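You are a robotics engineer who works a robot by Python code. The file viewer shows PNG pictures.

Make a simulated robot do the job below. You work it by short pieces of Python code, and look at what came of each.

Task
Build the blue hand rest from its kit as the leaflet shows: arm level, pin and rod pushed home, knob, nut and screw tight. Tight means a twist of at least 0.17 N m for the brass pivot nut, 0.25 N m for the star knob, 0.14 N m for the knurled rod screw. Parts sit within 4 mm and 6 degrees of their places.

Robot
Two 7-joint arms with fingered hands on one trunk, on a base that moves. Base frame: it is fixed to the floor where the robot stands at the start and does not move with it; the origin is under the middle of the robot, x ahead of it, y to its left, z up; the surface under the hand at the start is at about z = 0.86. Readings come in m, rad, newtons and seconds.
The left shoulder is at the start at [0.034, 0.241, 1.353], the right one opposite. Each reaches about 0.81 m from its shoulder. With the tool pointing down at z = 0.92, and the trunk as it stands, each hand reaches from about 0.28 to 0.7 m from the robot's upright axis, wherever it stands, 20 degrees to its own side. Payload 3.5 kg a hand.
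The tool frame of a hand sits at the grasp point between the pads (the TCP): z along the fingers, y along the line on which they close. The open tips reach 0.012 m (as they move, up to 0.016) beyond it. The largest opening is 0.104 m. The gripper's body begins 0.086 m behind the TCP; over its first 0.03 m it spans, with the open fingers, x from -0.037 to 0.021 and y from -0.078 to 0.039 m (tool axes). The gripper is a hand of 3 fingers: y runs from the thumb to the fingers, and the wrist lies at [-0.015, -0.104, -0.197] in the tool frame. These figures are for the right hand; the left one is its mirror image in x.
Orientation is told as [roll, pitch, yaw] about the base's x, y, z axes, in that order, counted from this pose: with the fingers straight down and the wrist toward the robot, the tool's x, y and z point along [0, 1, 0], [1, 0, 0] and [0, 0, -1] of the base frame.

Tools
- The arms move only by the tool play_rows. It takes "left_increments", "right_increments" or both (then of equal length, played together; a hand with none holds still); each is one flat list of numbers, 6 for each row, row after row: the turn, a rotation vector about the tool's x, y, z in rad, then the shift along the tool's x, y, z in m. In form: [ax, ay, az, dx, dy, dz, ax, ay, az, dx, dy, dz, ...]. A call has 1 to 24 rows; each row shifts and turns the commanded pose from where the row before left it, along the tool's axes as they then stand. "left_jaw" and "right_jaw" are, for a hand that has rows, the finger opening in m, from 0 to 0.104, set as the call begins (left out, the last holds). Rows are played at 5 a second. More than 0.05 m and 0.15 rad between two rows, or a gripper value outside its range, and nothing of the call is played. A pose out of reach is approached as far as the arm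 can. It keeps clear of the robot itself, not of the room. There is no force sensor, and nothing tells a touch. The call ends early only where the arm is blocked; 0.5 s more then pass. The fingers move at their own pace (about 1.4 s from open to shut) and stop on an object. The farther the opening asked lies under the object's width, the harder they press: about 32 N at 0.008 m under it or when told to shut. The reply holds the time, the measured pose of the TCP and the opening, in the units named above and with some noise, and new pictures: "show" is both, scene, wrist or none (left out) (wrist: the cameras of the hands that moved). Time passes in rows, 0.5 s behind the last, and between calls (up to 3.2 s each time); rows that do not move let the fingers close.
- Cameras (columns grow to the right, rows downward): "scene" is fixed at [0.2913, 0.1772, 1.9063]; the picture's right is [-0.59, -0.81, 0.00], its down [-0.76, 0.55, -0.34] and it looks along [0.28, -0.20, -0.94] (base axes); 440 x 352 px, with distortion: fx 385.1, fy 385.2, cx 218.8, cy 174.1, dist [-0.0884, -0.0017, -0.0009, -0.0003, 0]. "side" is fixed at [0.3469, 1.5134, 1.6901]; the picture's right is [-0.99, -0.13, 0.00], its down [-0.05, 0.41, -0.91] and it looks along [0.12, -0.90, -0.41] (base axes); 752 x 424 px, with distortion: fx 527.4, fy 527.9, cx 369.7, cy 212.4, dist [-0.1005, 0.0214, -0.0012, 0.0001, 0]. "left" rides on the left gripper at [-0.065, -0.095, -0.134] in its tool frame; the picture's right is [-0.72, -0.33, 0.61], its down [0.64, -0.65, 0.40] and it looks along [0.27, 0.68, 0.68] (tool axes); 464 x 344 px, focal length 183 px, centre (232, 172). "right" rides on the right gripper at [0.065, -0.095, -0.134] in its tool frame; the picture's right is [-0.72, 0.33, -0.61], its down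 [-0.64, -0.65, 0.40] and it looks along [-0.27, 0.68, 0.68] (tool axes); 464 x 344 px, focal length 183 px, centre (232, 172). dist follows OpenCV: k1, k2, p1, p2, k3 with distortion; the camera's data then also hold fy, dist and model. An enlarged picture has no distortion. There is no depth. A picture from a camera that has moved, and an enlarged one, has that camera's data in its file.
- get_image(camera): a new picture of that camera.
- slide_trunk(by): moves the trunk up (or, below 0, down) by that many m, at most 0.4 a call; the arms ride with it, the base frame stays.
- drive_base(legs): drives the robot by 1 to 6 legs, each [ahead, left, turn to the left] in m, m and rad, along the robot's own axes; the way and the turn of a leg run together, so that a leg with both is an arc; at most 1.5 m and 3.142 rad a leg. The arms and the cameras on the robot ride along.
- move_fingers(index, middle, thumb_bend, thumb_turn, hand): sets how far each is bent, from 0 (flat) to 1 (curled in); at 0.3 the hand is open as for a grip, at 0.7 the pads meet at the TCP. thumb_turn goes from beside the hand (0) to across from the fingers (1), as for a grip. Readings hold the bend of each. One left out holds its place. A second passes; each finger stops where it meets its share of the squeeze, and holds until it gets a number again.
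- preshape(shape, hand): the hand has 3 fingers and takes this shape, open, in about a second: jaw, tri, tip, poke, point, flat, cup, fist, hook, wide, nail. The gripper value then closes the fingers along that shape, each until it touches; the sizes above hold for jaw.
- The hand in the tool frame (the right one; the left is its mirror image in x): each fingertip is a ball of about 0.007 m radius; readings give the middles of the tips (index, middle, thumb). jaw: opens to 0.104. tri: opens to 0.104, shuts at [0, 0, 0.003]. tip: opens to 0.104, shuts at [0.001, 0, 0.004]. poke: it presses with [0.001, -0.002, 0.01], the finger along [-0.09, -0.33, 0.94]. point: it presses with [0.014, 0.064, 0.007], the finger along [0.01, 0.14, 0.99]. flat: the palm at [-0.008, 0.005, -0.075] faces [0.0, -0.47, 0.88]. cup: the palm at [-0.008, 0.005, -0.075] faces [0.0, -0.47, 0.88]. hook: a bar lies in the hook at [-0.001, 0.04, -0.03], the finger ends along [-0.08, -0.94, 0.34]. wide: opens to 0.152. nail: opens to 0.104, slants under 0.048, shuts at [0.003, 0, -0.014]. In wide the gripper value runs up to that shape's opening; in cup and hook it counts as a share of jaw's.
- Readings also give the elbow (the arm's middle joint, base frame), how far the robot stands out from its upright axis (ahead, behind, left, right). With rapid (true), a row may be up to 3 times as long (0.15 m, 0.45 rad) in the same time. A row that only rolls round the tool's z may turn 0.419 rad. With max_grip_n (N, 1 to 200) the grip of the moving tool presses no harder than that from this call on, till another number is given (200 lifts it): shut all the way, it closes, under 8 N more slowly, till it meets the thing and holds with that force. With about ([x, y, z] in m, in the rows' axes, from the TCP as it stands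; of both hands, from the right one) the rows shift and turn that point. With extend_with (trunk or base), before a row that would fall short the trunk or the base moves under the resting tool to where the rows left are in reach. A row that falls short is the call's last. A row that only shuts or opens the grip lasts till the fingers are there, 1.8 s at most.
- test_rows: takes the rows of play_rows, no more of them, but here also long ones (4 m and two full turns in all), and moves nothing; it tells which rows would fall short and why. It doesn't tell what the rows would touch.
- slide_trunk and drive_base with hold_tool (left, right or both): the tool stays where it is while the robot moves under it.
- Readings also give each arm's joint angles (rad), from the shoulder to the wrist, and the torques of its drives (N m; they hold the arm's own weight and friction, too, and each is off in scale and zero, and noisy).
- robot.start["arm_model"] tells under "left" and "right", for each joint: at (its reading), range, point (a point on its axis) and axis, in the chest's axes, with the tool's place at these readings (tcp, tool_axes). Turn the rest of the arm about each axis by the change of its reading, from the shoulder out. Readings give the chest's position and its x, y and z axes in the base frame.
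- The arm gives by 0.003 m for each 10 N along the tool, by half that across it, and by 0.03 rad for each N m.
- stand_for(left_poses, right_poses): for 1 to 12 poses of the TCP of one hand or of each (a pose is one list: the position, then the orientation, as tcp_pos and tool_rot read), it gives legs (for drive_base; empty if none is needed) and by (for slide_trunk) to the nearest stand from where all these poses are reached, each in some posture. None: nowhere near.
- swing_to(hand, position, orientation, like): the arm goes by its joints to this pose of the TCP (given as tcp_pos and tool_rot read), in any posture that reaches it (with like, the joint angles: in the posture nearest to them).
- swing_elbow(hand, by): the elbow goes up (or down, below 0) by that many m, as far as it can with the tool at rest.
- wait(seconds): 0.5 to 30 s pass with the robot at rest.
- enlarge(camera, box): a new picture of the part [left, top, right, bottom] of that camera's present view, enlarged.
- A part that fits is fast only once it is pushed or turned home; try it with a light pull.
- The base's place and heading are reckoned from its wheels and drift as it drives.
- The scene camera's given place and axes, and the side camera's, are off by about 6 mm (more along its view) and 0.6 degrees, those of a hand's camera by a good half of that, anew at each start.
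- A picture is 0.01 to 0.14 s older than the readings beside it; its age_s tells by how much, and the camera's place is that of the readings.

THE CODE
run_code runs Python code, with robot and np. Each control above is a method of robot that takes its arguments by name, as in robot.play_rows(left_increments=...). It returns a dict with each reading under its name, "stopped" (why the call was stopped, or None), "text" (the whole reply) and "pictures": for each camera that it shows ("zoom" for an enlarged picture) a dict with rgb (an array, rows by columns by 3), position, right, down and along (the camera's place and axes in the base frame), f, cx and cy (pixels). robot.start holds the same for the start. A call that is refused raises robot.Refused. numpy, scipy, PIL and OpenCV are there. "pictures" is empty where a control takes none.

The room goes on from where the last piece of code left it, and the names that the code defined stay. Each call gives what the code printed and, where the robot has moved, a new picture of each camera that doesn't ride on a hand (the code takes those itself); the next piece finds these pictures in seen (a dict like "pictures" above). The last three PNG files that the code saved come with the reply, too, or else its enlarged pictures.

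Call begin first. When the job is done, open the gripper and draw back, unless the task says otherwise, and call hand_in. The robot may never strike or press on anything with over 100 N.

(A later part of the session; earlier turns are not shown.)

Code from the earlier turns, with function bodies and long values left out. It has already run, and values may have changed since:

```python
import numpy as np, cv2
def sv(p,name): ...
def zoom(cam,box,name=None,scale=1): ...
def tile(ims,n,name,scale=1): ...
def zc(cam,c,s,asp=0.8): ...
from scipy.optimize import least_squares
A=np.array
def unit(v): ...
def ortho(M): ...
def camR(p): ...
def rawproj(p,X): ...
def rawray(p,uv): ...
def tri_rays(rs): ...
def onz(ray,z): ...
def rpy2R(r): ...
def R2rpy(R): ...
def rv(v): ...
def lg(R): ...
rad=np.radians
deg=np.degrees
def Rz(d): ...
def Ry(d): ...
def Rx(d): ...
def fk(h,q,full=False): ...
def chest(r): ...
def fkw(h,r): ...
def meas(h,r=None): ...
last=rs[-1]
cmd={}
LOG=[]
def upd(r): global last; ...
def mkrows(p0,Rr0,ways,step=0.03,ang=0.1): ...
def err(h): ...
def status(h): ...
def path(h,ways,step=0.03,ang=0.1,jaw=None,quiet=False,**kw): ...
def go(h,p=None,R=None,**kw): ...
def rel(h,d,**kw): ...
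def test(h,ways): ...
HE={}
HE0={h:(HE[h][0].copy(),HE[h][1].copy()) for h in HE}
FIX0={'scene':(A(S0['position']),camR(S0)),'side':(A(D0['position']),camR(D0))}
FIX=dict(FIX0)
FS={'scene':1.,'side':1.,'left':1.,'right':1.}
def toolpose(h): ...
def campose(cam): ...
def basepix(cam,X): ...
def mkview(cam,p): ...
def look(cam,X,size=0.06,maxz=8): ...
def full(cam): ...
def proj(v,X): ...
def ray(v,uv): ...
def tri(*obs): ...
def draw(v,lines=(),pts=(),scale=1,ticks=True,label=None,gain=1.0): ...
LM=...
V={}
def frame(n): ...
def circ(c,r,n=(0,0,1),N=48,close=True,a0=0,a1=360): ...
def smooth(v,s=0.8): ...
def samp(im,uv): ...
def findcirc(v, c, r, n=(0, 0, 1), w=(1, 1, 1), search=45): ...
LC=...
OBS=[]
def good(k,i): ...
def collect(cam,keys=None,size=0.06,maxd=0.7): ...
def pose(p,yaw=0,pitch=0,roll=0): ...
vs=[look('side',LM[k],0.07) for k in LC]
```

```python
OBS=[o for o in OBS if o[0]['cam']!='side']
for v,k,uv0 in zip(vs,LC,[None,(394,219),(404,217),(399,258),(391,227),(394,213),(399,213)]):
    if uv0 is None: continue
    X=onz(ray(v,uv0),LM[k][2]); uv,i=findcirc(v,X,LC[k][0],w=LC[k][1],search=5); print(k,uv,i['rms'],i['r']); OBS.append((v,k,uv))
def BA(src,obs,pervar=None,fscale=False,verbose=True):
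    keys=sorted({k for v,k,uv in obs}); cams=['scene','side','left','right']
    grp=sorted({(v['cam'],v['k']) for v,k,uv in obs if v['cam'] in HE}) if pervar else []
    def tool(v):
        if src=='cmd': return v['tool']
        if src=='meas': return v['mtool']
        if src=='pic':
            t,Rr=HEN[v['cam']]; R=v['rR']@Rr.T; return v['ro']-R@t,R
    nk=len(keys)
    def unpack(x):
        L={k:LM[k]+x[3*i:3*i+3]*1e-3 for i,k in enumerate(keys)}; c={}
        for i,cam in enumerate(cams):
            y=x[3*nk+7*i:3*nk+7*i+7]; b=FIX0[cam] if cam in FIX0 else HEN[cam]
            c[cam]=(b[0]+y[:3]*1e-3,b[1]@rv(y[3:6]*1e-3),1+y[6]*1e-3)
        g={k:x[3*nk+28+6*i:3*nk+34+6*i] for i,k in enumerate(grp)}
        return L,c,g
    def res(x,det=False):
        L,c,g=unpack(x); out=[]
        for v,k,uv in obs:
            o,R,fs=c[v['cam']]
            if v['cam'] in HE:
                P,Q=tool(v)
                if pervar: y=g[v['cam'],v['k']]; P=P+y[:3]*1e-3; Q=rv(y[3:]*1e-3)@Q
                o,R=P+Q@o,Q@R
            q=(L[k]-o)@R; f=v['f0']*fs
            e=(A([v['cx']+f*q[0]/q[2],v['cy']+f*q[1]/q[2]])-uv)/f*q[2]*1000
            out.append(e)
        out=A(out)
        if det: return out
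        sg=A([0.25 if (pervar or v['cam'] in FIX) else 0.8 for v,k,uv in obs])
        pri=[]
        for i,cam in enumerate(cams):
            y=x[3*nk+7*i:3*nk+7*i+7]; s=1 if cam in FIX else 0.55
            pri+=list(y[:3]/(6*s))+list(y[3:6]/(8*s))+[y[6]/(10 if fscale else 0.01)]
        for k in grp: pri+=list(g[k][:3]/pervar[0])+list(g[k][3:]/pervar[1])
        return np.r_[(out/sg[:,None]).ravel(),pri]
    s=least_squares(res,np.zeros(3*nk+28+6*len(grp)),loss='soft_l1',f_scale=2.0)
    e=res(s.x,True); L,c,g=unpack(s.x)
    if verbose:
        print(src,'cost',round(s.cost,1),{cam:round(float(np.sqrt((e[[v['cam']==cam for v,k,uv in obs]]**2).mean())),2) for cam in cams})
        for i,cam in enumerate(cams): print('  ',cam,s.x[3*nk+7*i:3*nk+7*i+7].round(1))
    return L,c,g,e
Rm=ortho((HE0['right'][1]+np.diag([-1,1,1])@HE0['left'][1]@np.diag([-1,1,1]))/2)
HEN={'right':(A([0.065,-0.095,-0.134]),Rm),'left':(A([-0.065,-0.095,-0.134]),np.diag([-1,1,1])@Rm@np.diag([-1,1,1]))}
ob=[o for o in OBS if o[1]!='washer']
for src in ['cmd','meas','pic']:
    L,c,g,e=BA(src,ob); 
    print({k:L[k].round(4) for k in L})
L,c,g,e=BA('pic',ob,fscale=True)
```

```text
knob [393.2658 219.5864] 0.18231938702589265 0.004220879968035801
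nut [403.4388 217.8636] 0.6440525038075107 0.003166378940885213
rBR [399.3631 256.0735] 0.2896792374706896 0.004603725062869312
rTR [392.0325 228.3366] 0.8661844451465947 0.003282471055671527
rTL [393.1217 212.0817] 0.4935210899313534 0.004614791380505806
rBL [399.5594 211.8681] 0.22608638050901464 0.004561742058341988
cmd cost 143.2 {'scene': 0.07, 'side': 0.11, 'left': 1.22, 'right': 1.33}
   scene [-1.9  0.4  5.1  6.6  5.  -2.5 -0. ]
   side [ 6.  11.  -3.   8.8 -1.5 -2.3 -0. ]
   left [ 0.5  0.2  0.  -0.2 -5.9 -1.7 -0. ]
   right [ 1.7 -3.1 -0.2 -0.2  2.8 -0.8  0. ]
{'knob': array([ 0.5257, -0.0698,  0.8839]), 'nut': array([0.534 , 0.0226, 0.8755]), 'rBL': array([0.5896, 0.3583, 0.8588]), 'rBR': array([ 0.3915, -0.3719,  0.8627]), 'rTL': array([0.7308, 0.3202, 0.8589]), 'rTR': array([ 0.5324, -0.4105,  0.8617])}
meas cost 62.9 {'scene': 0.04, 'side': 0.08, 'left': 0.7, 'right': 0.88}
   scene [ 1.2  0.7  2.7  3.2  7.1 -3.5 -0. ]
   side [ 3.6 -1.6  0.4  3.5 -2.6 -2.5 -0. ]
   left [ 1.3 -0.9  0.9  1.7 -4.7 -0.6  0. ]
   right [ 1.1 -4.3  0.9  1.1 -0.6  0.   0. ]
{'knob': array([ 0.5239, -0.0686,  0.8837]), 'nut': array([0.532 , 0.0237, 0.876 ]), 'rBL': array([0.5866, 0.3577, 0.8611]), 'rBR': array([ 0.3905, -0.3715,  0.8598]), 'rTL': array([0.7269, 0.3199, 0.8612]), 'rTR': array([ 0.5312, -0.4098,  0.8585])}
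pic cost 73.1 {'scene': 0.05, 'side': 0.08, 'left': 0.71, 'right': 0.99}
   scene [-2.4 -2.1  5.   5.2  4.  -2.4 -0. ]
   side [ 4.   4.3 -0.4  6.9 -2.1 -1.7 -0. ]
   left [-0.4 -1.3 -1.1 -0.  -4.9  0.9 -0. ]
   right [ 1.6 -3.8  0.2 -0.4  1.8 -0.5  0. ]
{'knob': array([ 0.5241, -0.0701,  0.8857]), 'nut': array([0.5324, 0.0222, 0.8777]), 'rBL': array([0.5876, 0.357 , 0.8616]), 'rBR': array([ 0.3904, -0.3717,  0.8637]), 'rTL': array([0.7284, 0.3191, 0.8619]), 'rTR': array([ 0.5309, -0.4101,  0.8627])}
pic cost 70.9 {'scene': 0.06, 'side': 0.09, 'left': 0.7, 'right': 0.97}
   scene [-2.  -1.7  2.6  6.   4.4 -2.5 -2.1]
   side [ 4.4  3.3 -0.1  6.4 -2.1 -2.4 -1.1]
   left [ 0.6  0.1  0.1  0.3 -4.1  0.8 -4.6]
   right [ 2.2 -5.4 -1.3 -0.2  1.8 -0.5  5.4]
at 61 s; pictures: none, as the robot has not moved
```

```python
def blend(poses,w):
    w=A(w,float)/sum(w); R=poses[0][1]
    return sum(wi*p[0] for wi,p in zip(w,poses)), rv(sum(wi*lg(p[1]@R.T) for wi,p in zip(w,poses)))@R
def picpose(v):
    t,Rr=HEN[v['cam']]; R=v['rR']@Rr.T; return v['ro']-R@t,R
for v,k,uv in OBS:
    if v['cam'] in HE and 'ctool' not in v:
        v['ctool']=v['tool']; v['ftool']=fkw(v['cam'],LOG[v['k']-1][0])
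seen_=set()
for v,k,uv in OBS:
    if v['cam'] in HE and (v['cam'],v['k']) not in seen_:
        seen_.add((v['cam'],v['k'])); c=v['ctool']
        print(v['cam'],*[np.r_[(p[0]-c[0])*1e3,lg(p[1]@c[1].T)*1e3].round(1) for p in (v['mtool'],picpose(v),v['ftool'])])
for w in [(1,1,1,0),(0,1,1,0),(0,1,0,1),(0,0,0,1),(1,2,2,0),(1,2,1,1)]:
    for v,k,uv in OBS:
        if v['cam'] in HE: v['tool']=blend([v['ctool'],v['mtool'],picpose(v),v['ftool']],w)
    L,c,g,e=BA('cmd',ob,verbose=False); print(w,[round(float(np.sqrt((e[[v['cam']==cam for v,k,uv in ob]]**2).mean())),2) for cam in HE])
```

```text
left [ 0.1 -0.8  0.6 -2.1 -3.   1. ] [ 0.3 -0.8  0.3 -1.4 -1.1  2.2] [ 0.2 -0.1  0.3 -0.4 -1.1  0.3]
right [ 0.6  0.9  1.2 -2.4 -0.7  1.5] [-1.6  1.3  0.1 -1.3 -2.3  2.7] [ 0.7  1.  -0.9 -4.8  1.8  2.3]
left [-1.9  2.8  2.8 -0.1 -5.1 -1.5] [-0.9  1.9  3.5 -1.  -6.   0.1] [-0.9  4.1  2.5  0.5 -3.7  0.4]
left [ 1.5  0.9 -1.6 -4.6  3.9  3.9] [-0.2  1.8  0.3 -1.8  1.9  5.4] [ 1.4  0.7 -0.8 -3.2  3.7  3.3]
left [-0.2 -0.4  0.7 -1.  -2.  -2. ] [-1.   0.3  1.3  0.  -1.1 -2.1] [-0.9 -0.2  0.7  1.1  0.5 -3. ]
right [-0.9 -0.2  1.4 -1.   2.   0. ] [-2.1 -1.5  1.2  2.7  0.9  1. ] [-1.5 -0.5  0.6 -1.2  2.8 -1.3]
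right [ 1.1 -0.4 -1.3  0.3  0.9 -5.9] [ 0.3 -2.   1.9  2.6 -2.8 -3.5] [ 0.2 -1.7 -0.8  1.1 -0.3 -3. ]
right [ 0.6  0.3  0.6 -0.5  2.2 -1.3] [-0.8 -0.9  0.7  0.4 -0.2  1.6] [-1.7  0.7 -0.3  1.4  2.3 -0.8]
right [ 0.3  1.2 -0.5  2.  -5.7  1.5] [-1.2 -0.4  0.5  4.5 -5.3 -2.8] [-0.9  1.  -0.7  1.9 -3.4  1.7]
right [ 1.5  0.7  0.1  3.5 -3.5  1.6] [-0.7 -0.6  1.6  4.4 -3.  -3.6] [ 1.3 -0.6 -0.8  3.2 -2.9 -1. ]
right [-1.2 -0.5  0.6  7.2 -4.5  1.4] [-0.9 -2.3  1.6  5.4 -6.4  2. ] [-0.3 -1.5  0.   5.7 -3.6  0.7]
right [-0.7 -1.5 -1.4  1.4  2.7 -2.2] [-0.5 -1.8 -0.   0.2 -1.1  0.1] [-0.8 -1.7 -0.6  1.4  2.7 -0.2]
right [-1.8  0.3 -0.5  6.1 -1.  -2. ] [-0.1  0.8  0.9  4.5 -4.  -1.4] [-1.   1.1 -1.3  4.7  0.   0.3]
right [ 2.3 -0.5  0.4  1.3 -3.9 -1.7] [ 0.6 -1.7  0.2 -0.3 -3.4  1.8] [ 2.  -1.5  0.1  2.5 -5.2 -0.1]
left [ 0.2  2.5  1.1  1.  -1.   1. ] [ 0.6  2.   1.1 -0.2 -1.2  1.3] [0.6 2.  0.5 1.8 0.2 0.5]
left [-1.6  0.7  0.3  3.  -5.3  3.9] [-1.6  0.4  2.2 -0.6 -5.7  2. ] [-0.6  0.9  0.9  4.8 -6.   2.9]
left [-3.9  2.1  0.9 -1.4 -2.8  2.6] [-3.4  2.2  1.2 -1.1 -6.6  2.7] [-4.  -0.2  1.6  0.1 -5.1  3.9]
left [-1.8  1.4 -0.4  3.4 -3.6  2.5] [-0.3 -0.5  0.6 -1.8 -3.   2.9] [-0.2  0.7  0.7  2.9 -2.6  1.1]
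left [ 0.9  0.   1.4  1.4 -4.2 -0.6] [ 1.   1.   1.6 -1.5 -1.2  2.6] [ 0.2  0.7  1.5  3.2 -2.4 -1.2]
left [-1.2  0.2  2.3 -1.7  0.6  2.7] [ 0.2 -0.3  2.1 -2.3 -2.   2.6] [-0.6 -0.5  1.4 -3.8 -1.2  2.8]
left [-0.1  1.  -0.4 -1.   4.9  2.2] [ 0.  -0.6  2.4  0.7  2.   5.1] [ 0.4  0.7  0.1 -0.8  5.   2.8]
left [-1.3 -0.7 -1.5  3.9  3.9 -1.2] [-0.7  1.3  0.1 -0.5  0.7 -0.2] [-0.2 -0.7 -0.7  3.6  4.2 -2.5]
left [-1.  -0.9 -0.5 -1.1 -4.9  1.8] [-0.9 -1.7  1.2 -0.6 -5.6  2. ] [ 0.5 -1.2  0.   1.2 -5.   1.2]
left [-2.8 -0.1 -2.5 -3.  -2.   2. ] [-3.1 -0.4 -0.1 -4.3 -2.3  4.1] [-3.7  0.5 -1.2 -4.4 -1.2  2.7]
(1, 1, 1, 0) [0.52, 0.66]
(0, 1, 1, 0) [0.45, 0.61]
(0, 1, 0, 1) [0.53, 0.74]
(0, 0, 0, 1) [0.71, 0.85]
(1, 2, 2, 0) [0.45, 0.6]
(1, 2, 1, 1) [0.36, 0.58]
at 61 s; pictures: none, as the robot has not moved
```

```python
# centre the picture-pose source on the readings
for h in HE:
    vv={v['k']:v for v,k,uv in OBS if v['cam']==h}.values()
    ts=[];rr=[]
    for v in vv:
        P,R=blend([v['mtool'],v['ftool']],(1,1)); ts.append(R.T@(v['ro']-P)); rr.append(lg(HEN[h][1].T@R.T@v['rR']))
    HEN[h]=(np.mean(ts,0),HEN[h][1]@rv(np.mean(rr,0))); print(h,HEN[h][0],np.mean(rr,0))
WB=(0.4,2,1.5,1.5)
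for v,k,uv in OBS:
    if v['cam'] in HE: v['tool']=blend([v['ctool'],v['mtool'],picpose(v),v['ftool']],WB)
L,c,g,e=BA('cmd',ob,pervar=(0.4,1.0))
print({k:L[k].round(4) for k in L})
def setcal(L,c):
    LM.update(L)
    for cam in c:
        (FIX if cam in FIX else HE)[cam]=c[cam][:2]; FS[cam]=c[cam][2]
setcal(L,c)
def toolpose(h): return blend([cmd[h],meas(h),fkw(h,last)],(0.4,2,1.5))
def mkview(cam,p):
    v=dict(cam=cam,rgb=p['rgb'],f=p['f']*FS[cam],f0=p['f'],cx=p['cx'],cy=p['cy'],k=len(LOG),ro=A(p['position']),rR=camR(p))
    if cam in FIX: v['o'],v['R']=FIX[cam]
    else:
        v['ctool']=cmd[cam]; v['mtool']=meas(cam); v['ftool']=fkw(cam,last)
        P,R=v['tool']=blend([v['ctool'],v['mtool'],picpose(v),v['ftool']],WB)
        v['o'],v['R']=P+R@HE[cam][0],R@HE[cam][1]
    return v
def wait(s=0.5): return upd(robot.wait(seconds=s))
d=(LM['rTL']-LM['rTR']+LM['rBL']-LM['rBR']); print(deg(np.arctan2(d[1],d[0]))-90); d=(LM['rTL']-LM['rBL']+LM['rTR']-LM['rBR']); print(deg(np.arctan2(d[1],d[0])))
```

```text
left [-0.065  -0.0951 -0.1348] [ 0.0009 -0.0002 -0.0019]
right [ 0.0644 -0.0958 -0.1349] [0.002  0.0004 0.001 ]
cmd cost 30.1 {'scene': 0.08, 'side': 0.08, 'left': 0.07, 'right': 0.07}
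   scene [-0.6 -1.7  3.9  3.8  4.2 -3.5 -0. ]
   side [ 2.9  2.7  0.1  5.1 -3.2 -2.3 -0. ]
   left [ 0.4 -0.8  0.8 -0.2 -6.   0.6 -0. ]
   right [ 0.8 -3.3  1.3  1.  -1.5 -0.3 -0. ]
{'knob': array([ 0.5247, -0.0691,  0.884 ]), 'nut': array([0.5329, 0.0232, 0.8761]), 'rBL': array([0.5875, 0.3581, 0.8608]), 'rBR': array([ 0.3912, -0.3713,  0.8612]), 'rTL': array([0.7283, 0.3202, 0.8609]), 'rTR': array([ 0.532 , -0.4094,  0.8601])}
-15.059936750235238
-15.098454800940145
at 61 s; pictures: none, as the robot has not moved
```

```python
TH=-15.07; RT=Rz(TH); U=RT[:,0]; Vv=RT[:,1]; Z=A([0,0,1.])
def W(u,v,z): return RT@A([u,v,z],float)
def T(X): return A(X)@RT
print({k:T(LM[k]).round(4) for k in LM})
go('left',*pose((0.40,0.50,1.02),20))
go('right',*pose((0.40,-0.16,1.25),-15))
wait()
G={}
for nm,X,s in [('sock',A([0.322,-0.236,0.9]),0.06),('base',A([0.322,-0.236,0.87]),0.18),('brk',A([0.475,-0.22,0.93]),0.11),('ptop',A([0.44,-0.325,1.08]),0.09),('pbot',A([0.44,-0.325,0.9]),0.08)]:
    for cam in ['scene','side','right']: G[nm,cam]=look(cam,X,s)
for cam,f in zip(['scene','side','right'],'abc'):
    tile([draw(v,label=k) for k,v in G.items() if k[1]==cam and v],3 if cam!='side' else 2,f+'.png')
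```

```text
{'washer': array([ 0.5766, -0.1845,  0.87  ]), 'knob': array([0.5246, 0.0697, 0.884 ]), 'nut': array([0.5085, 0.161 , 0.8761]), 'rBR': array([ 0.4743, -0.2568,  0.8612]), 'rTR': array([ 0.6201, -0.257 ,  0.8601]), 'rTL': array([0.62  , 0.4985, 0.8609]), 'rBL': array([0.4742, 0.4985, 0.8608]), 'sock': array([ 0.3691, -0.1381,  0.8998])}
left t 62.6 p [0.3996 0.4998 1.0216] rpy [-0.1  0.1 19.8] err mm [-0.4 -0.2  1.6] deg [-0.13  0.01 -0.18] w 0.1039 q [ 1.35  1.6  -1.78  1.93  0.76 -0.72  1.12]
right t 65.0 p [ 0.4002 -0.1595  1.2491] rpy [  0.1  -0.2 -15. ] err mm [ 0.2  0.5 -0.9] deg [-0.   -0.24  0.05] w 0.1035 q [ 2.06  0.74 -1.68  2.3   1.31 -1.64  1.78]
at 65 s; pictures: scene, side, a.png, b.png, c.png
```

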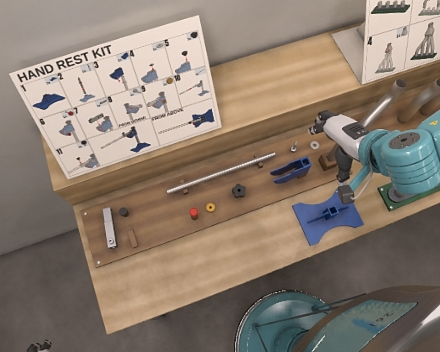

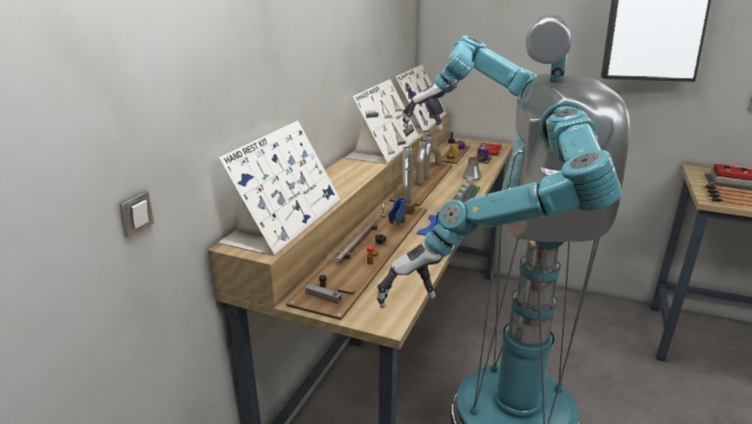

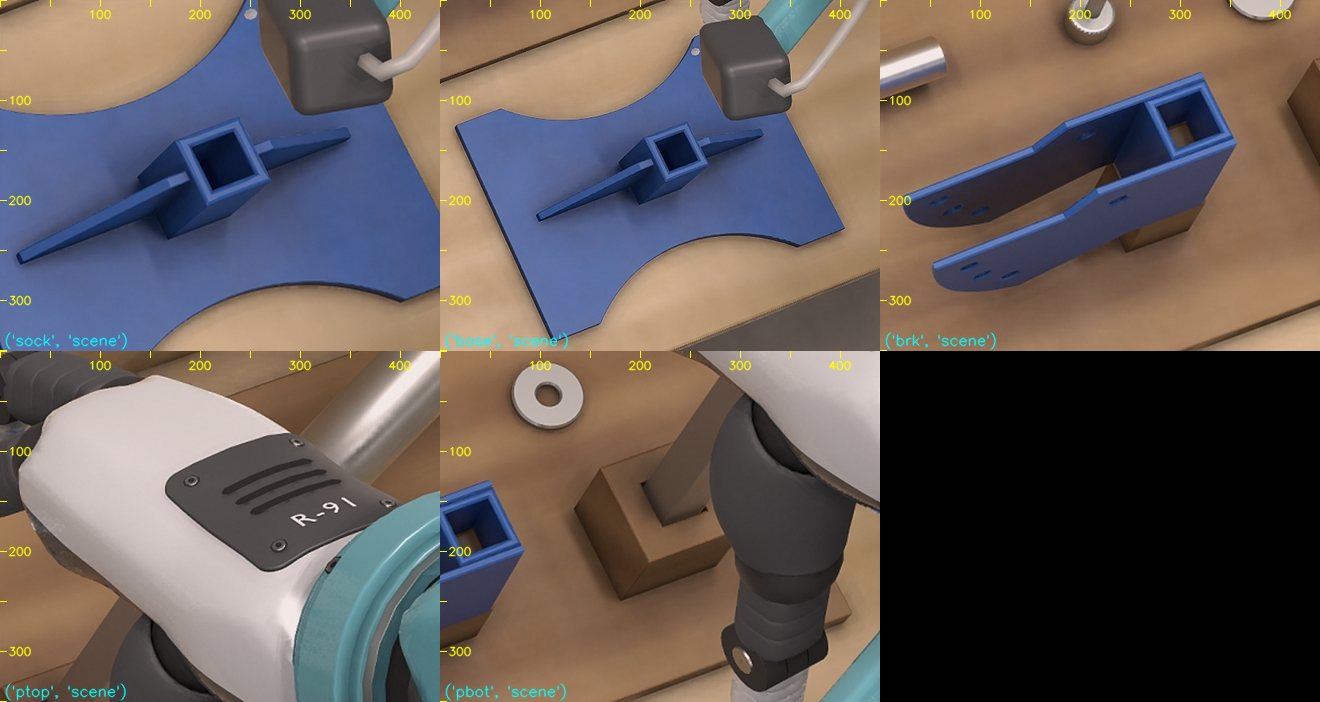

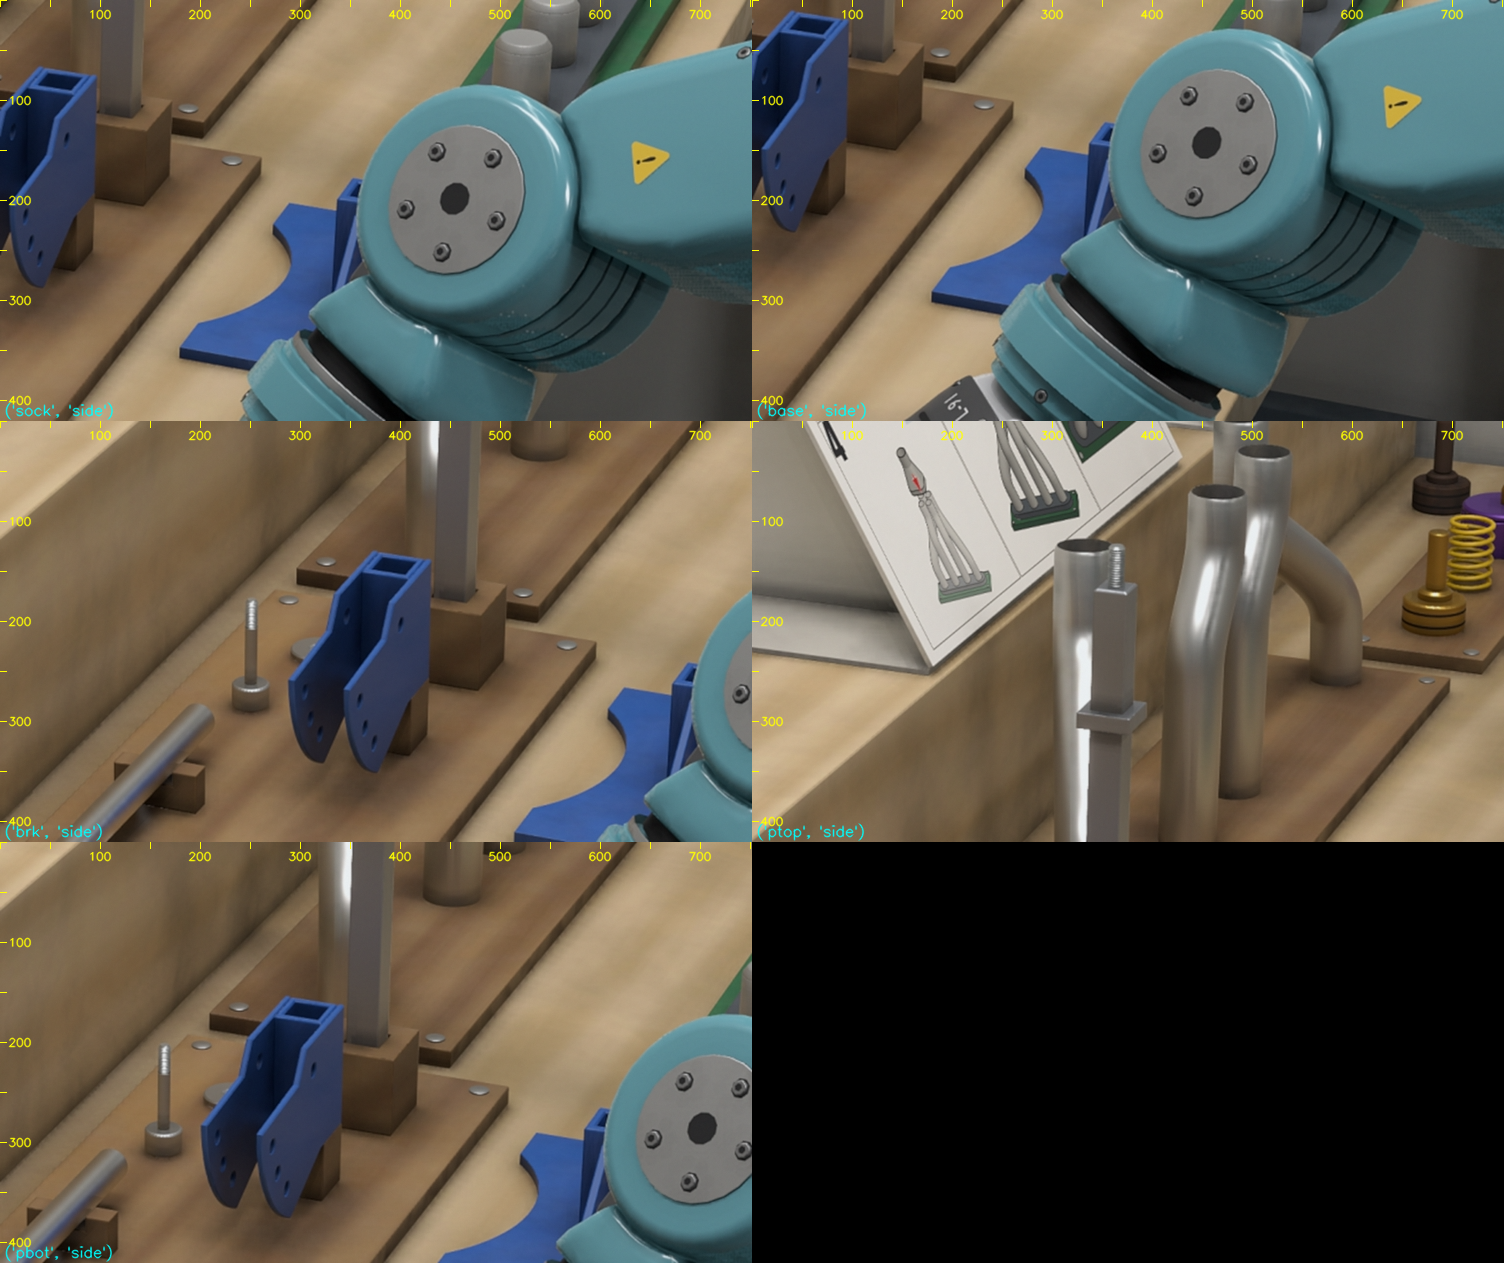

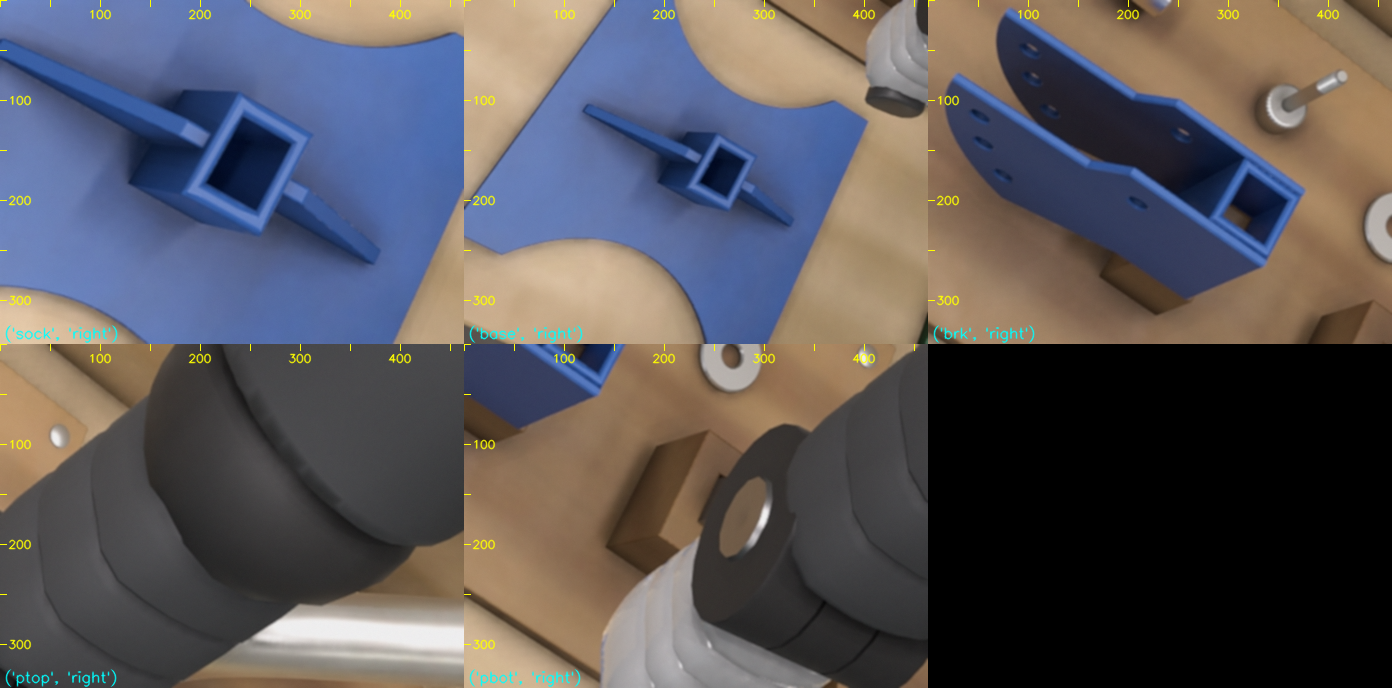

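```python
go('left',*pose((0.33,0.56,1.0),30)); go('left',*pose((0.22,0.58,0.88),45))
go('right',*pose((0.33,-0.38,1.25),-20)); wait()
for nm,X,s in [('sock',A([0.322,-0.236,0.9]),0.06),('ptop',A([0.44,-0.325,1.08]),0.09),('pbot',A([0.44,-0.325,0.9]),0.08)]:
    for cam in ['scene','side','right']: G[nm+'2',cam]=look(cam,X,s)
tile([draw(v,label=k) for k,v in G.items() if k[0][-1]=='2' and v and k[1]!='side'],3,'a.png')
tile([draw(v,label=k) for k,v in G.items() if k[0][-1]=='2' and v and k[1]=='side'],2,'b.png')
def tt(nm,*a):
    X,e=tri(*[(G[k] if not isinstance(k,dict) else k,uv) for k,uv in a]); print(nm,T(X).round(4),e); return X
for a,b in [((177,141),(241,94)),((239,118),(312,134)),((269,180),(261,234)),((205,205),(185,192))]:
    tt('sock',(('sock','scene'),a),(('sock','right'),b))
for nm,a,b,c in [('brk far right',(322,73),(377,188),(376,131)),('near right',(356,142),(338,266),(432,139)),('near tip',(54,262),(25,75),(347,270)),('far tip',(26,196),(81,9),(291,261)),('piv near',(239,200),(210,203),(401,202)),('piv far',(208,134),(256,136),(346,193)),('h1 near',(89,267),(52,115),(362,278)),('h2',(103,274),(56,144),(365,300)),('h3',(131,275),(75,175),(374,321)),('h1 far',(58,201),(101,49),(305,269))]:
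    tt(nm,(('brk','scene'),a),(('brk','right'),b),(('brk','side'),c))
```

```text
left t 66.7 p [0.3295 0.5621 1.    ] rpy [-0.   0.1 29.9] err mm [-0.5  2.1  0. ] deg [-0.03  0.05 -0.15] w 0.1039 q [ 1.28  1.77 -1.85  1.93  0.64 -0.61  1.28]
left t 68.3 p [0.2194 0.5812 0.8785] rpy [-0.2 -0.1 44.9] err mm [-0.6  1.2 -1.5] deg [-0.04 -0.2  -0.08] w 0.1039 q [ 1.21  1.62 -2.37  1.8  -0.2  -0.64  2.42]
right t 70.4 p [ 0.3285 -0.381   1.2446] rpy [  0.1   0.3 -19.8] err mm [-1.5 -1.  -5.4] deg [0.22 0.28 0.18] w 0.1035 q [ 2.06  1.67 -1.6   2.48  1.3  -1.6   1.11]
sock [ 0.3872 -0.1332  0.906 ] [0.28, 0.28]
sock [ 0.3876 -0.1581  0.9034] [0.49, 0.49]
sock [ 0.364  -0.1598  0.8991] [0.05, 0.05]
sock [ 0.3644 -0.1367  0.8943] [0.07, 0.07]
brk far right [ 0.5308 -0.1287  0.9511] [0.43, 1.06, 0.95]
near right [ 0.5034 -0.1294  0.9509] [0.32, 0.33, 0.56]
near tip [ 0.5046 -0.0204  0.9306] [1.22, 0.87, 0.69]
far tip [ 0.531  -0.0212  0.9301] [0.84, 0.86, 0.62]
piv near [ 0.5027 -0.0879  0.936 ] [0.32, 0.21, 0.14]
piv far [ 0.529  -0.0885  0.9356] [0.41, 0.12, 0.48]
h1 near [ 0.5023 -0.0344  0.9212] [0.06, 0.48, 0.49]
h2 [ 0.5022 -0.0421  0.9066] [0.11, 0.58, 0.66]
h3 [ 0.5028 -0.0554  0.8907] [0.44, 0.28, 0.22]
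h1 far [ 0.5286 -0.034   0.9209] [0.22, 0.2, 0.06]
at 71 s; pictures: scene, side, a.png, b.png
```

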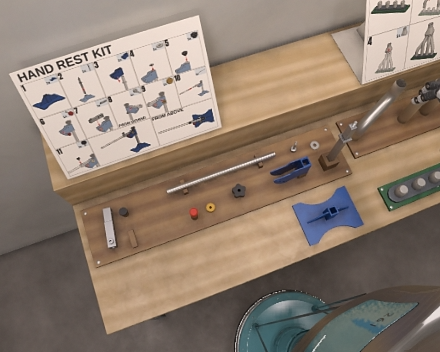

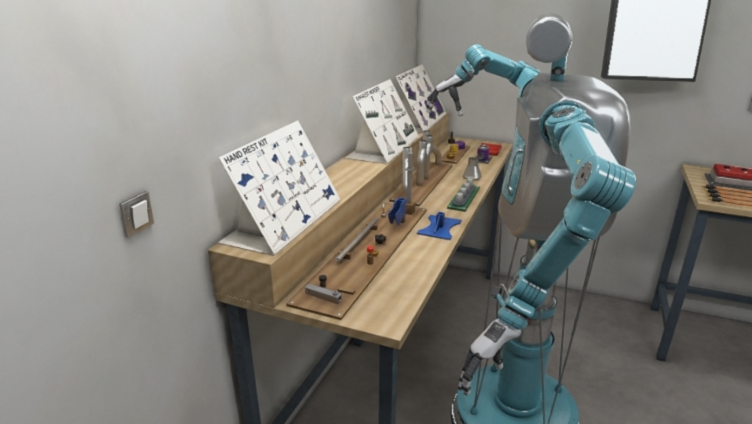

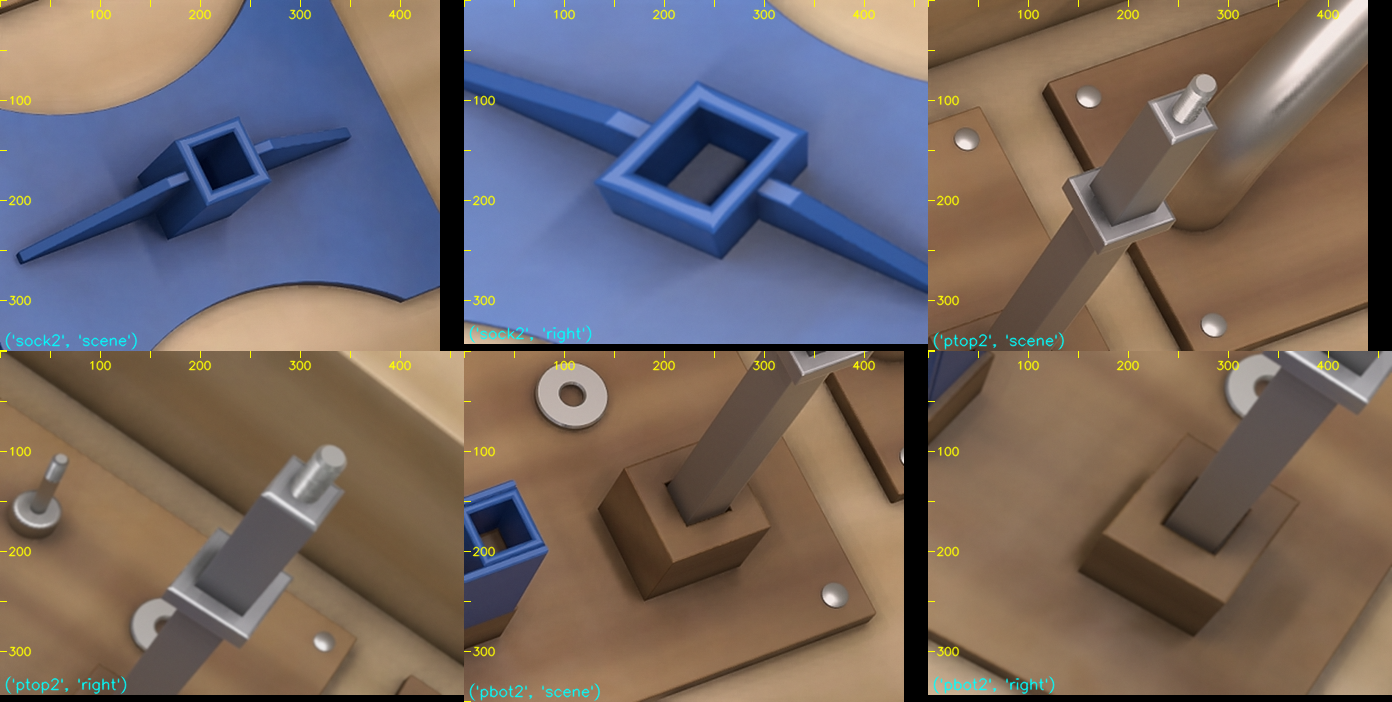

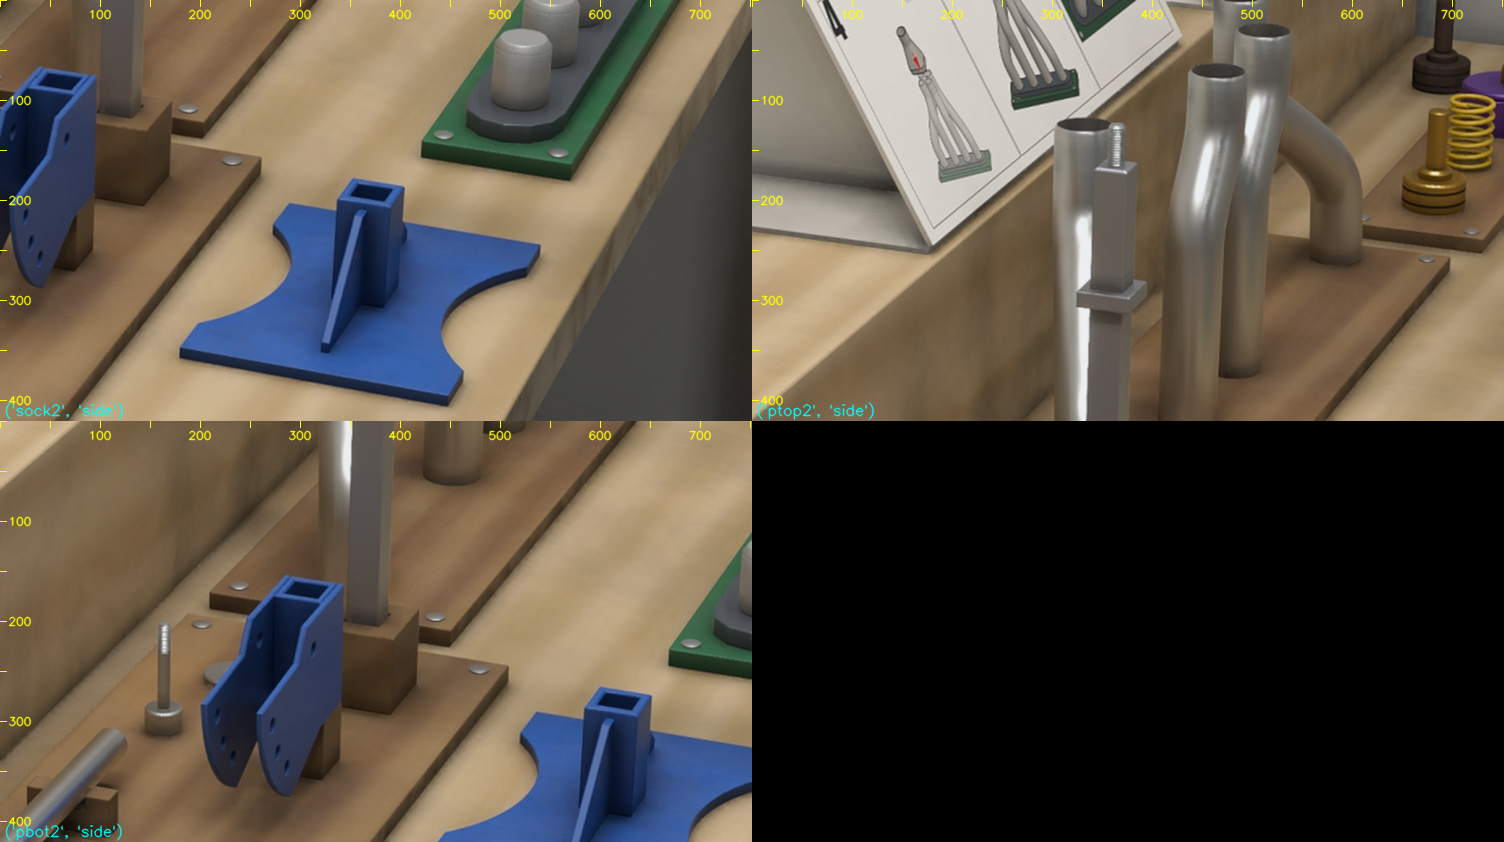

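```python
print(last['text'])
for a,b,c,d in [((177,141),(241,94),(234,81),(336,197)),((239,118),(312,134),(343,133),(352,179)),((269,180),(261,234),(249,229),(404,186)),((205,205),(185,192),(131,181),(389,203))]:
    tt('sock',(('sock','scene'),a),(('sock','right'),b),(('sock2','right'),c),(('sock2','side'),d))
tt('base far left',(('base','scene'),(18,126)),(('sock2','side'),(180,347)))
tt('base near left',(('base','scene'),(114,340)),(('sock2','side'),(448,397)))
tt('base near right',(('base','scene'),(404,228)),(('sock2','side'),(540,245)))
tt('base far right',(('base','right'),(404,122)),(('sock2','side'),(289,204)))
tt('stud top',(('ptop2','scene'),(276,85)),(('ptop2','right'),(329,108)),(('ptop2','side'),(365,126)))
tt('top nl',(('ptop2','scene'),(249,143)),(('ptop2','right'),(265,142)),(('ptop2','side'),(374,174)))
tt('top nr',(('ptop2','scene'),(289,126)),(('ptop2','right'),(313,179)),(('ptop2','side'),(385,163)))
tt('top fl',(('ptop2','scene'),(220,103)),(('ptop2','right'),(295,104)),(('ptop2','side'),(343,170)))
tt('col nl',(('ptop2','scene'),(178,245)),(('ptop2','right'),(166,238)),(('ptop2','side'),(377,297)))
tt('col nr',(('ptop2','scene'),(246,219)),(('ptop2','right'),(246,290)),(('ptop2','side'),(394,282)))
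tt('col fl',(('ptop2','scene'),(140,176)),(('ptop2','right'),(217,178)),(('ptop2','side'),(325,291)))
tt('blk nl',(('pbot2','scene'),(210,211)),(('pbot2','right'),(176,182)),(('pbot2','side'),(392,219)))
tt('blk nr',(('pbot2','scene'),(306,175)),(('pbot2','right'),(296,251)),(('pbot2','side'),(419,190)))
tt('blk bot nl',(('pbot2','scene'),(181,249)),(('pbot2','right'),(150,220)),(('pbot2','side'),(390,293)))
tt('bolt tip',(('brk','right'),(413,76)),(('ptop2','right'),(61,108)),(('pbot2','side'),(164,204)))
tt('washer',(('pbot2','scene'),(108,43)),(V['right','washer'] if 0 else ('pbot2','scene'),(108,43))) if 0 else print(T(onz(ray(G['pbot2','scene'],(108,44)),0.864)))
```

```text
clock: 70.9
left_tcp_pos: [0.2202, 0.581, 0.8807]
left_tool_rot: [-0.002, -0.002, 0.784]
left_width: 0.1039
left_shape: jaw
left_bend: [0.3, 0.3, 0.3, 0.97]
left_fingertips: [[-0.0061, 0.0573, 0.0033], [0.0112, 0.0589, 0.0036], [0.0, -0.0596, 0.0019]]
left_joint angles: [1.213, 1.625, -2.361, 1.799, -0.195, -0.637, 2.412]
left_joint torques: [2.23, 4.11, 2.47, 0.05, -0.28, -0.39, 0.0]
left_elbow: [0.0298, 0.5442, 1.3343]
right_tcp_pos: [0.3287, -0.3805, 1.2446]
right_tool_rot: [-0.001, 0.004, -0.346]
right_width: 0.1035
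right_shape: jaw
right_bend: [0.3, 0.3, 0.3, 0.97]
right_fingertips: [[0.0056, 0.0579, 0.0038], [-0.0109, 0.0583, 0.004], [-0.0002, -0.0591, 0.0017]]
right_joint angles: [2.063, 1.663, -1.6, 2.484, 1.293, -1.597, 1.117]
right_joint torques: [4.2, -4.44, 4.49, -0.99, -0.54, 0.36, 0.09]
right_elbow: [0.0359, -0.5439, 1.3541]
trunk travel left (down, up): [-0.45, 0.304]
robot x, y, heading: [-0.0, 0.0019, 0.0]
stands out: [0.4, 0.24, 0.649, 0.609]
chest position: [0.0141, -0.0008, 1.3567]
chest axes: [[0.9992, 0.0, -0.0389], [0.0, 1.0, 0.0], [0.0389, 0.0, 0.9992]]
sock [ 0.3873 -0.1325  0.9083] [0.66, 0.12, 0.25, 0.88]
sock [ 0.3872 -0.1568  0.9072] [0.56, 0.52, 0.35, 0.39]
sock [ 0.363  -0.1565  0.9082] [0.35, 0.26, 0.14, 0.2]
sock [ 0.3629 -0.1319  0.9095] [1.0, 0.33, 0.82, 0.63]
base far left [ 0.4365 -0.0604  0.8559] [0.5, 0.5]
base near left [ 0.3135 -0.0596  0.8554] [0.12, 0.12]
base near right [ 0.3131 -0.2287  0.8565] [0.09, 0.09]
base far right [ 0.4367 -0.2293  0.8558] [0.08, 0.08]
stud top [ 0.5171 -0.2088  1.1183] [0.12, 0.42, 0.46]
top nl [ 0.5098 -0.2022  1.0988] [1.05, 0.69, 0.61]
top nr [ 0.5096 -0.2167  1.0993] [0.29, 0.39, 0.14]
top fl [ 0.525  -0.2013  1.0987] [0.48, 0.52, 0.08]
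col nl [ 0.504  -0.196   1.0408] [0.23, 0.52, 0.66]
col nr [ 0.5046 -0.2218  1.0398] [0.22, 0.53, 0.35]
col fl [ 0.5301 -0.1962  1.0402] [0.51, 0.75, 0.27]
blk nl [ 0.4978 -0.1896  0.8995] [0.42, 0.14, 0.42]
blk nr [ 0.4978 -0.2287  0.8994] [0.25, 0.22, 0.27]
blk bot nl [ 0.4976 -0.1894  0.861 ] [0.16, 0.11, 0.18]
bolt tip [ 0.5924 -0.1317  0.9145] [0.2, 0.14, 0.09]
[ 0.5823 -0.1992  0.864 ]
at 71 s; pictures: none, as the robot has not moved
```

```python
r=upd(robot.slide_trunk(by=0.10)); print(r['text'])
for h in cmd: cmd[h]=(cmd[h][0]+A([0,0,0.10]),cmd[h][1]); status(h)
```

```text
clock: 72.6
left_tcp_pos: [0.22, 0.5807, 0.9784]
left_tool_rot: [-0.003, -0.001, 0.784]
left_width: 0.1039
left_shape: jaw
left_bend: [0.3, 0.3, 0.3, 0.97]
left_fingertips: [[-0.0061, 0.0573, 0.0033], [0.0112, 0.0589, 0.0036], [0.0, -0.0596, 0.0019]]
left_joint angles: [0.625, 1.59, -1.803, 1.782, -0.173, -0.639, 2.426]
left_joint torques: [3.06, 8.97, 2.73, 0.63, -0.18, -0.39, -0.05]
left_elbow: [0.0339, 0.5436, 1.4373]
right_tcp_pos: [0.3302, -0.3804, 1.3475]
right_tool_rot: [-0.001, 0.004, -0.346]
right_width: 0.1035
right_shape: jaw
right_bend: [0.3, 0.3, 0.3, 0.97]
right_fingertips: [[0.0056, 0.0579, 0.0038], [-0.0109, 0.0583, 0.004], [-0.0002, -0.0591, 0.0017]]
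right_joint angles: [1.374, 1.648, -0.974, 2.452, 1.297, -1.541, 1.131]
right_joint torques: [4.78, 1.51, 5.0, -1.35, -0.45, 0.29, 0.0]
right_elbow: [0.0275, -0.5429, 1.4735]
trunk travel left (down, up): [-0.55, 0.204]
robot x, y, heading: [-0.0, 0.0019, 0.0]
stands out: [0.4, 0.24, 0.648, 0.61]
chest position: [0.0049, -0.0002, 1.4579]
chest axes: [[0.9999, 0.0, -0.0117], [0.0, 1.0, 0.0], [0.0117, 0.0, 0.9999]]
left t 72.6 p [0.22   0.5807 0.9784] rpy [-0.2 -0.1 44.9] err mm [ 0.   0.7 -1.6] deg [-0.08 -0.16 -0.08] w 0.1039 q [ 0.62  1.59 -1.8   1.78 -0.17 -0.64  2.43]
right t 72.6 p [ 0.3302 -0.3804  1.3475] rpy [ -0.1   0.2 -19.8] err mm [ 0.2 -0.4 -2.5] deg [0.02 0.23 0.18] w 0.1035 q [ 1.37  1.65 -0.97  2.45  1.3  -1.54  1.13]
at 73 s; pictures: scene, side
```

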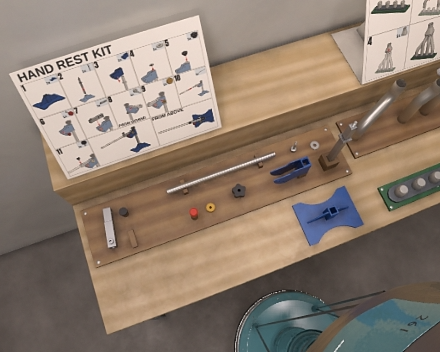

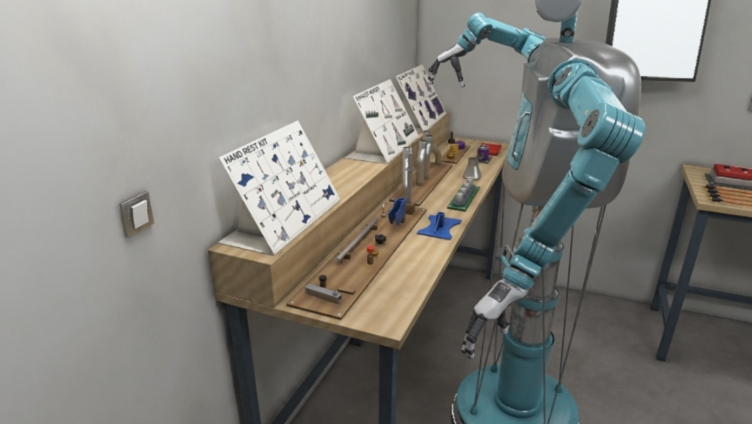

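```python
go('right',*pose((0.42,-0.10,1.25),-15))
def jaw(h,w,n=1,force=None,quiet=False):
    kw={h+'_increments':[0.]*6*n,h+'_jaw':float(w)}
    if force: kw['max_grip_n']=force
    r=upd(robot.play_rows(**kw))
    if not quiet: print(h,r[h+'_shape'],'w',r[h+'_width'],'tips',(A(r[h+'_fingertips'])*1000).round(1).tolist(),r[h+'_bend'])
    return r
def shape(h,s): return upd(robot.preshape(shape=s,hand=h))
ims=[];ims2=[]
for s in ['jaw','tri','tip','nail']:
    shape('right',s)
    for w in [0.06,0.04,0.025,0.016]: jaw('right',w)
    P,R=toolpose('right')
    ims.append(draw(look('side',P-R[:,2]*0.04,0.1),label=s,pts=[P]+[P+R@A(t) for t in last['right_fingertips']]))
    ims2.append(draw(look('right',P,0.1),label=s,pts=[P]+[P+R@A(t) for t in last['right_fingertips']]))
    jaw('right',0.0)
shape('right','jaw')
tile(ims,2,'a.png'); tile(ims2,2,'b.png',1.4)
```

```text
right t 75.3 p [ 0.4202 -0.1009  1.2473] rpy [  0.1   0.1 -15.2] err mm [ 0.2 -0.9 -2.7] deg [ 0.14  0.08 -0.24] w 0.1038 q [ 1.44  0.52 -1.48  2.14  0.85 -1.82  1.76]
right jaw w 0.0599 tips [[6.1, 37.2, 4.0], [-11.2, 37.2, 3.7], [-0.4, -37.9, 3.2]] [0.47, 0.47, 0.47, 1.0]
right jaw w 0.0398 tips [[6.6, 26.0, 4.1], [-11.2, 26.6, 4.6], [0.2, -26.5, 2.3]] [0.56, 0.55, 0.55, 1.0]
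right jaw w 0.0233 tips [[6.6, 16.0, 3.2], [-11.9, 18.4, 3.9], [2.0, -15.3, 2.2]] [0.64, 0.62, 0.62, 1.0]
right jaw w 0.0132 tips [[6.2, 11.9, 3.0], [-10.9, 14.2, 4.3], [0.5, -9.5, 1.3]] [0.67, 0.65, 0.66, 1.0]
right jaw w 0.0 tips [[5.1, 4.1, 3.9], [-10.9, 1.9, 3.6], [-1.1, -2.9, 1.9]] [0.71, 0.71, 0.7, 1.0]
right tri w 0.0587 tips [[7.6, 35.7, 3.3], [-9.5, 37.2, 4.1], [-0.6, -37.0, 3.5]] [0.48, 0.47, 0.47, 1.0]
right tri w 0.0382 tips [[9.1, 26.8, 3.7], [-9.8, 26.5, 4.0], [0.1, -27.6, 2.7]] [0.55, 0.55, 0.56, 1.0]
right tri w 0.0247 tips [[7.5, 15.1, 3.6], [-9.2, 17.9, 2.6], [1.9, -15.4, 0.9]] [0.64, 0.62, 0.61, 1.0]
right tri w 0.0157 tips [[9.5, 14.7, 3.5], [-7.3, 14.2, 3.7], [0.0, -14.0, 2.5]] [0.64, 0.64, 0.64, 1.0]
right tri w 0.0 tips [[8.8, 2.0, 3.3], [-9.4, 0.8, 3.1], [0.4, -2.3, 0.5]] [0.71, 0.72, 0.72, 1.0]
right tip w 0.0598 tips [[0.0, 36.7, 4.0], [-9.3, -3.9, -47.3], [-0.4, -37.1, 2.7]] [0.47, 0.93, 0.47, 1.0]
right tip w 0.0376 tips [[-0.2, 26.1, 3.6], [-9.3, -3.9, -47.3], [0.3, -27.8, 2.6]] [0.55, 0.93, 0.55, 1.0]
right tip w 0.0266 tips [[1.3, 19.5, 4.3], [-9.3, -3.9, -47.3], [-0.5, -20.3, 2.2]] [0.61, 0.93, 0.6, 1.0]
right tip w 0.0152 tips [[0.8, 12.7, 3.9], [-9.1, -3.4, -47.6], [0.1, -14.9, 2.5]] [0.65, 0.93, 0.64, 1.0]
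right tip w 0.0 tips [[2.0, 3.0, 3.3], [-9.6, -4.6, -48.9], [0.4, -6.2, 3.1]] [0.7, 0.94, 0.7, 1.0]
right nail w 0.06 tips [[-0.1, 35.8, -5.1], [-7.1, -3.4, -47.1], [0.3, -37.7, -5.7]] [0.51, 0.93, 0.38, 1.0]
right nail w 0.0402 tips [[2.1, 27.6, -13.8], [-8.4, -4.2, -46.7], [1.7, -28.0, -15.3]] [0.64, 0.93, 0.43, 1.0]
right nail w 0.0247 tips [[1.5, 18.0, -14.3], [-8.3, -4.2, -47.5], [2.6, -20.1, -15.8]] [0.72, 0.93, 0.5, 1.0]
right nail w 0.015 tips [[2.8, 14.6, -14.0], [-8.3, -4.2, -47.5], [3.1, -15.0, -14.6]] [0.73, 0.94, 0.5, 1.0]
right nail w 0.0003 tips [[4.4, 5.7, -13.1], [-9.2, -3.7, -46.5], [1.8, -6.7, -14.3]] [0.76, 0.93, 0.52, 1.0]
at 105 s; pictures: scene, side, a.png, b.png
```

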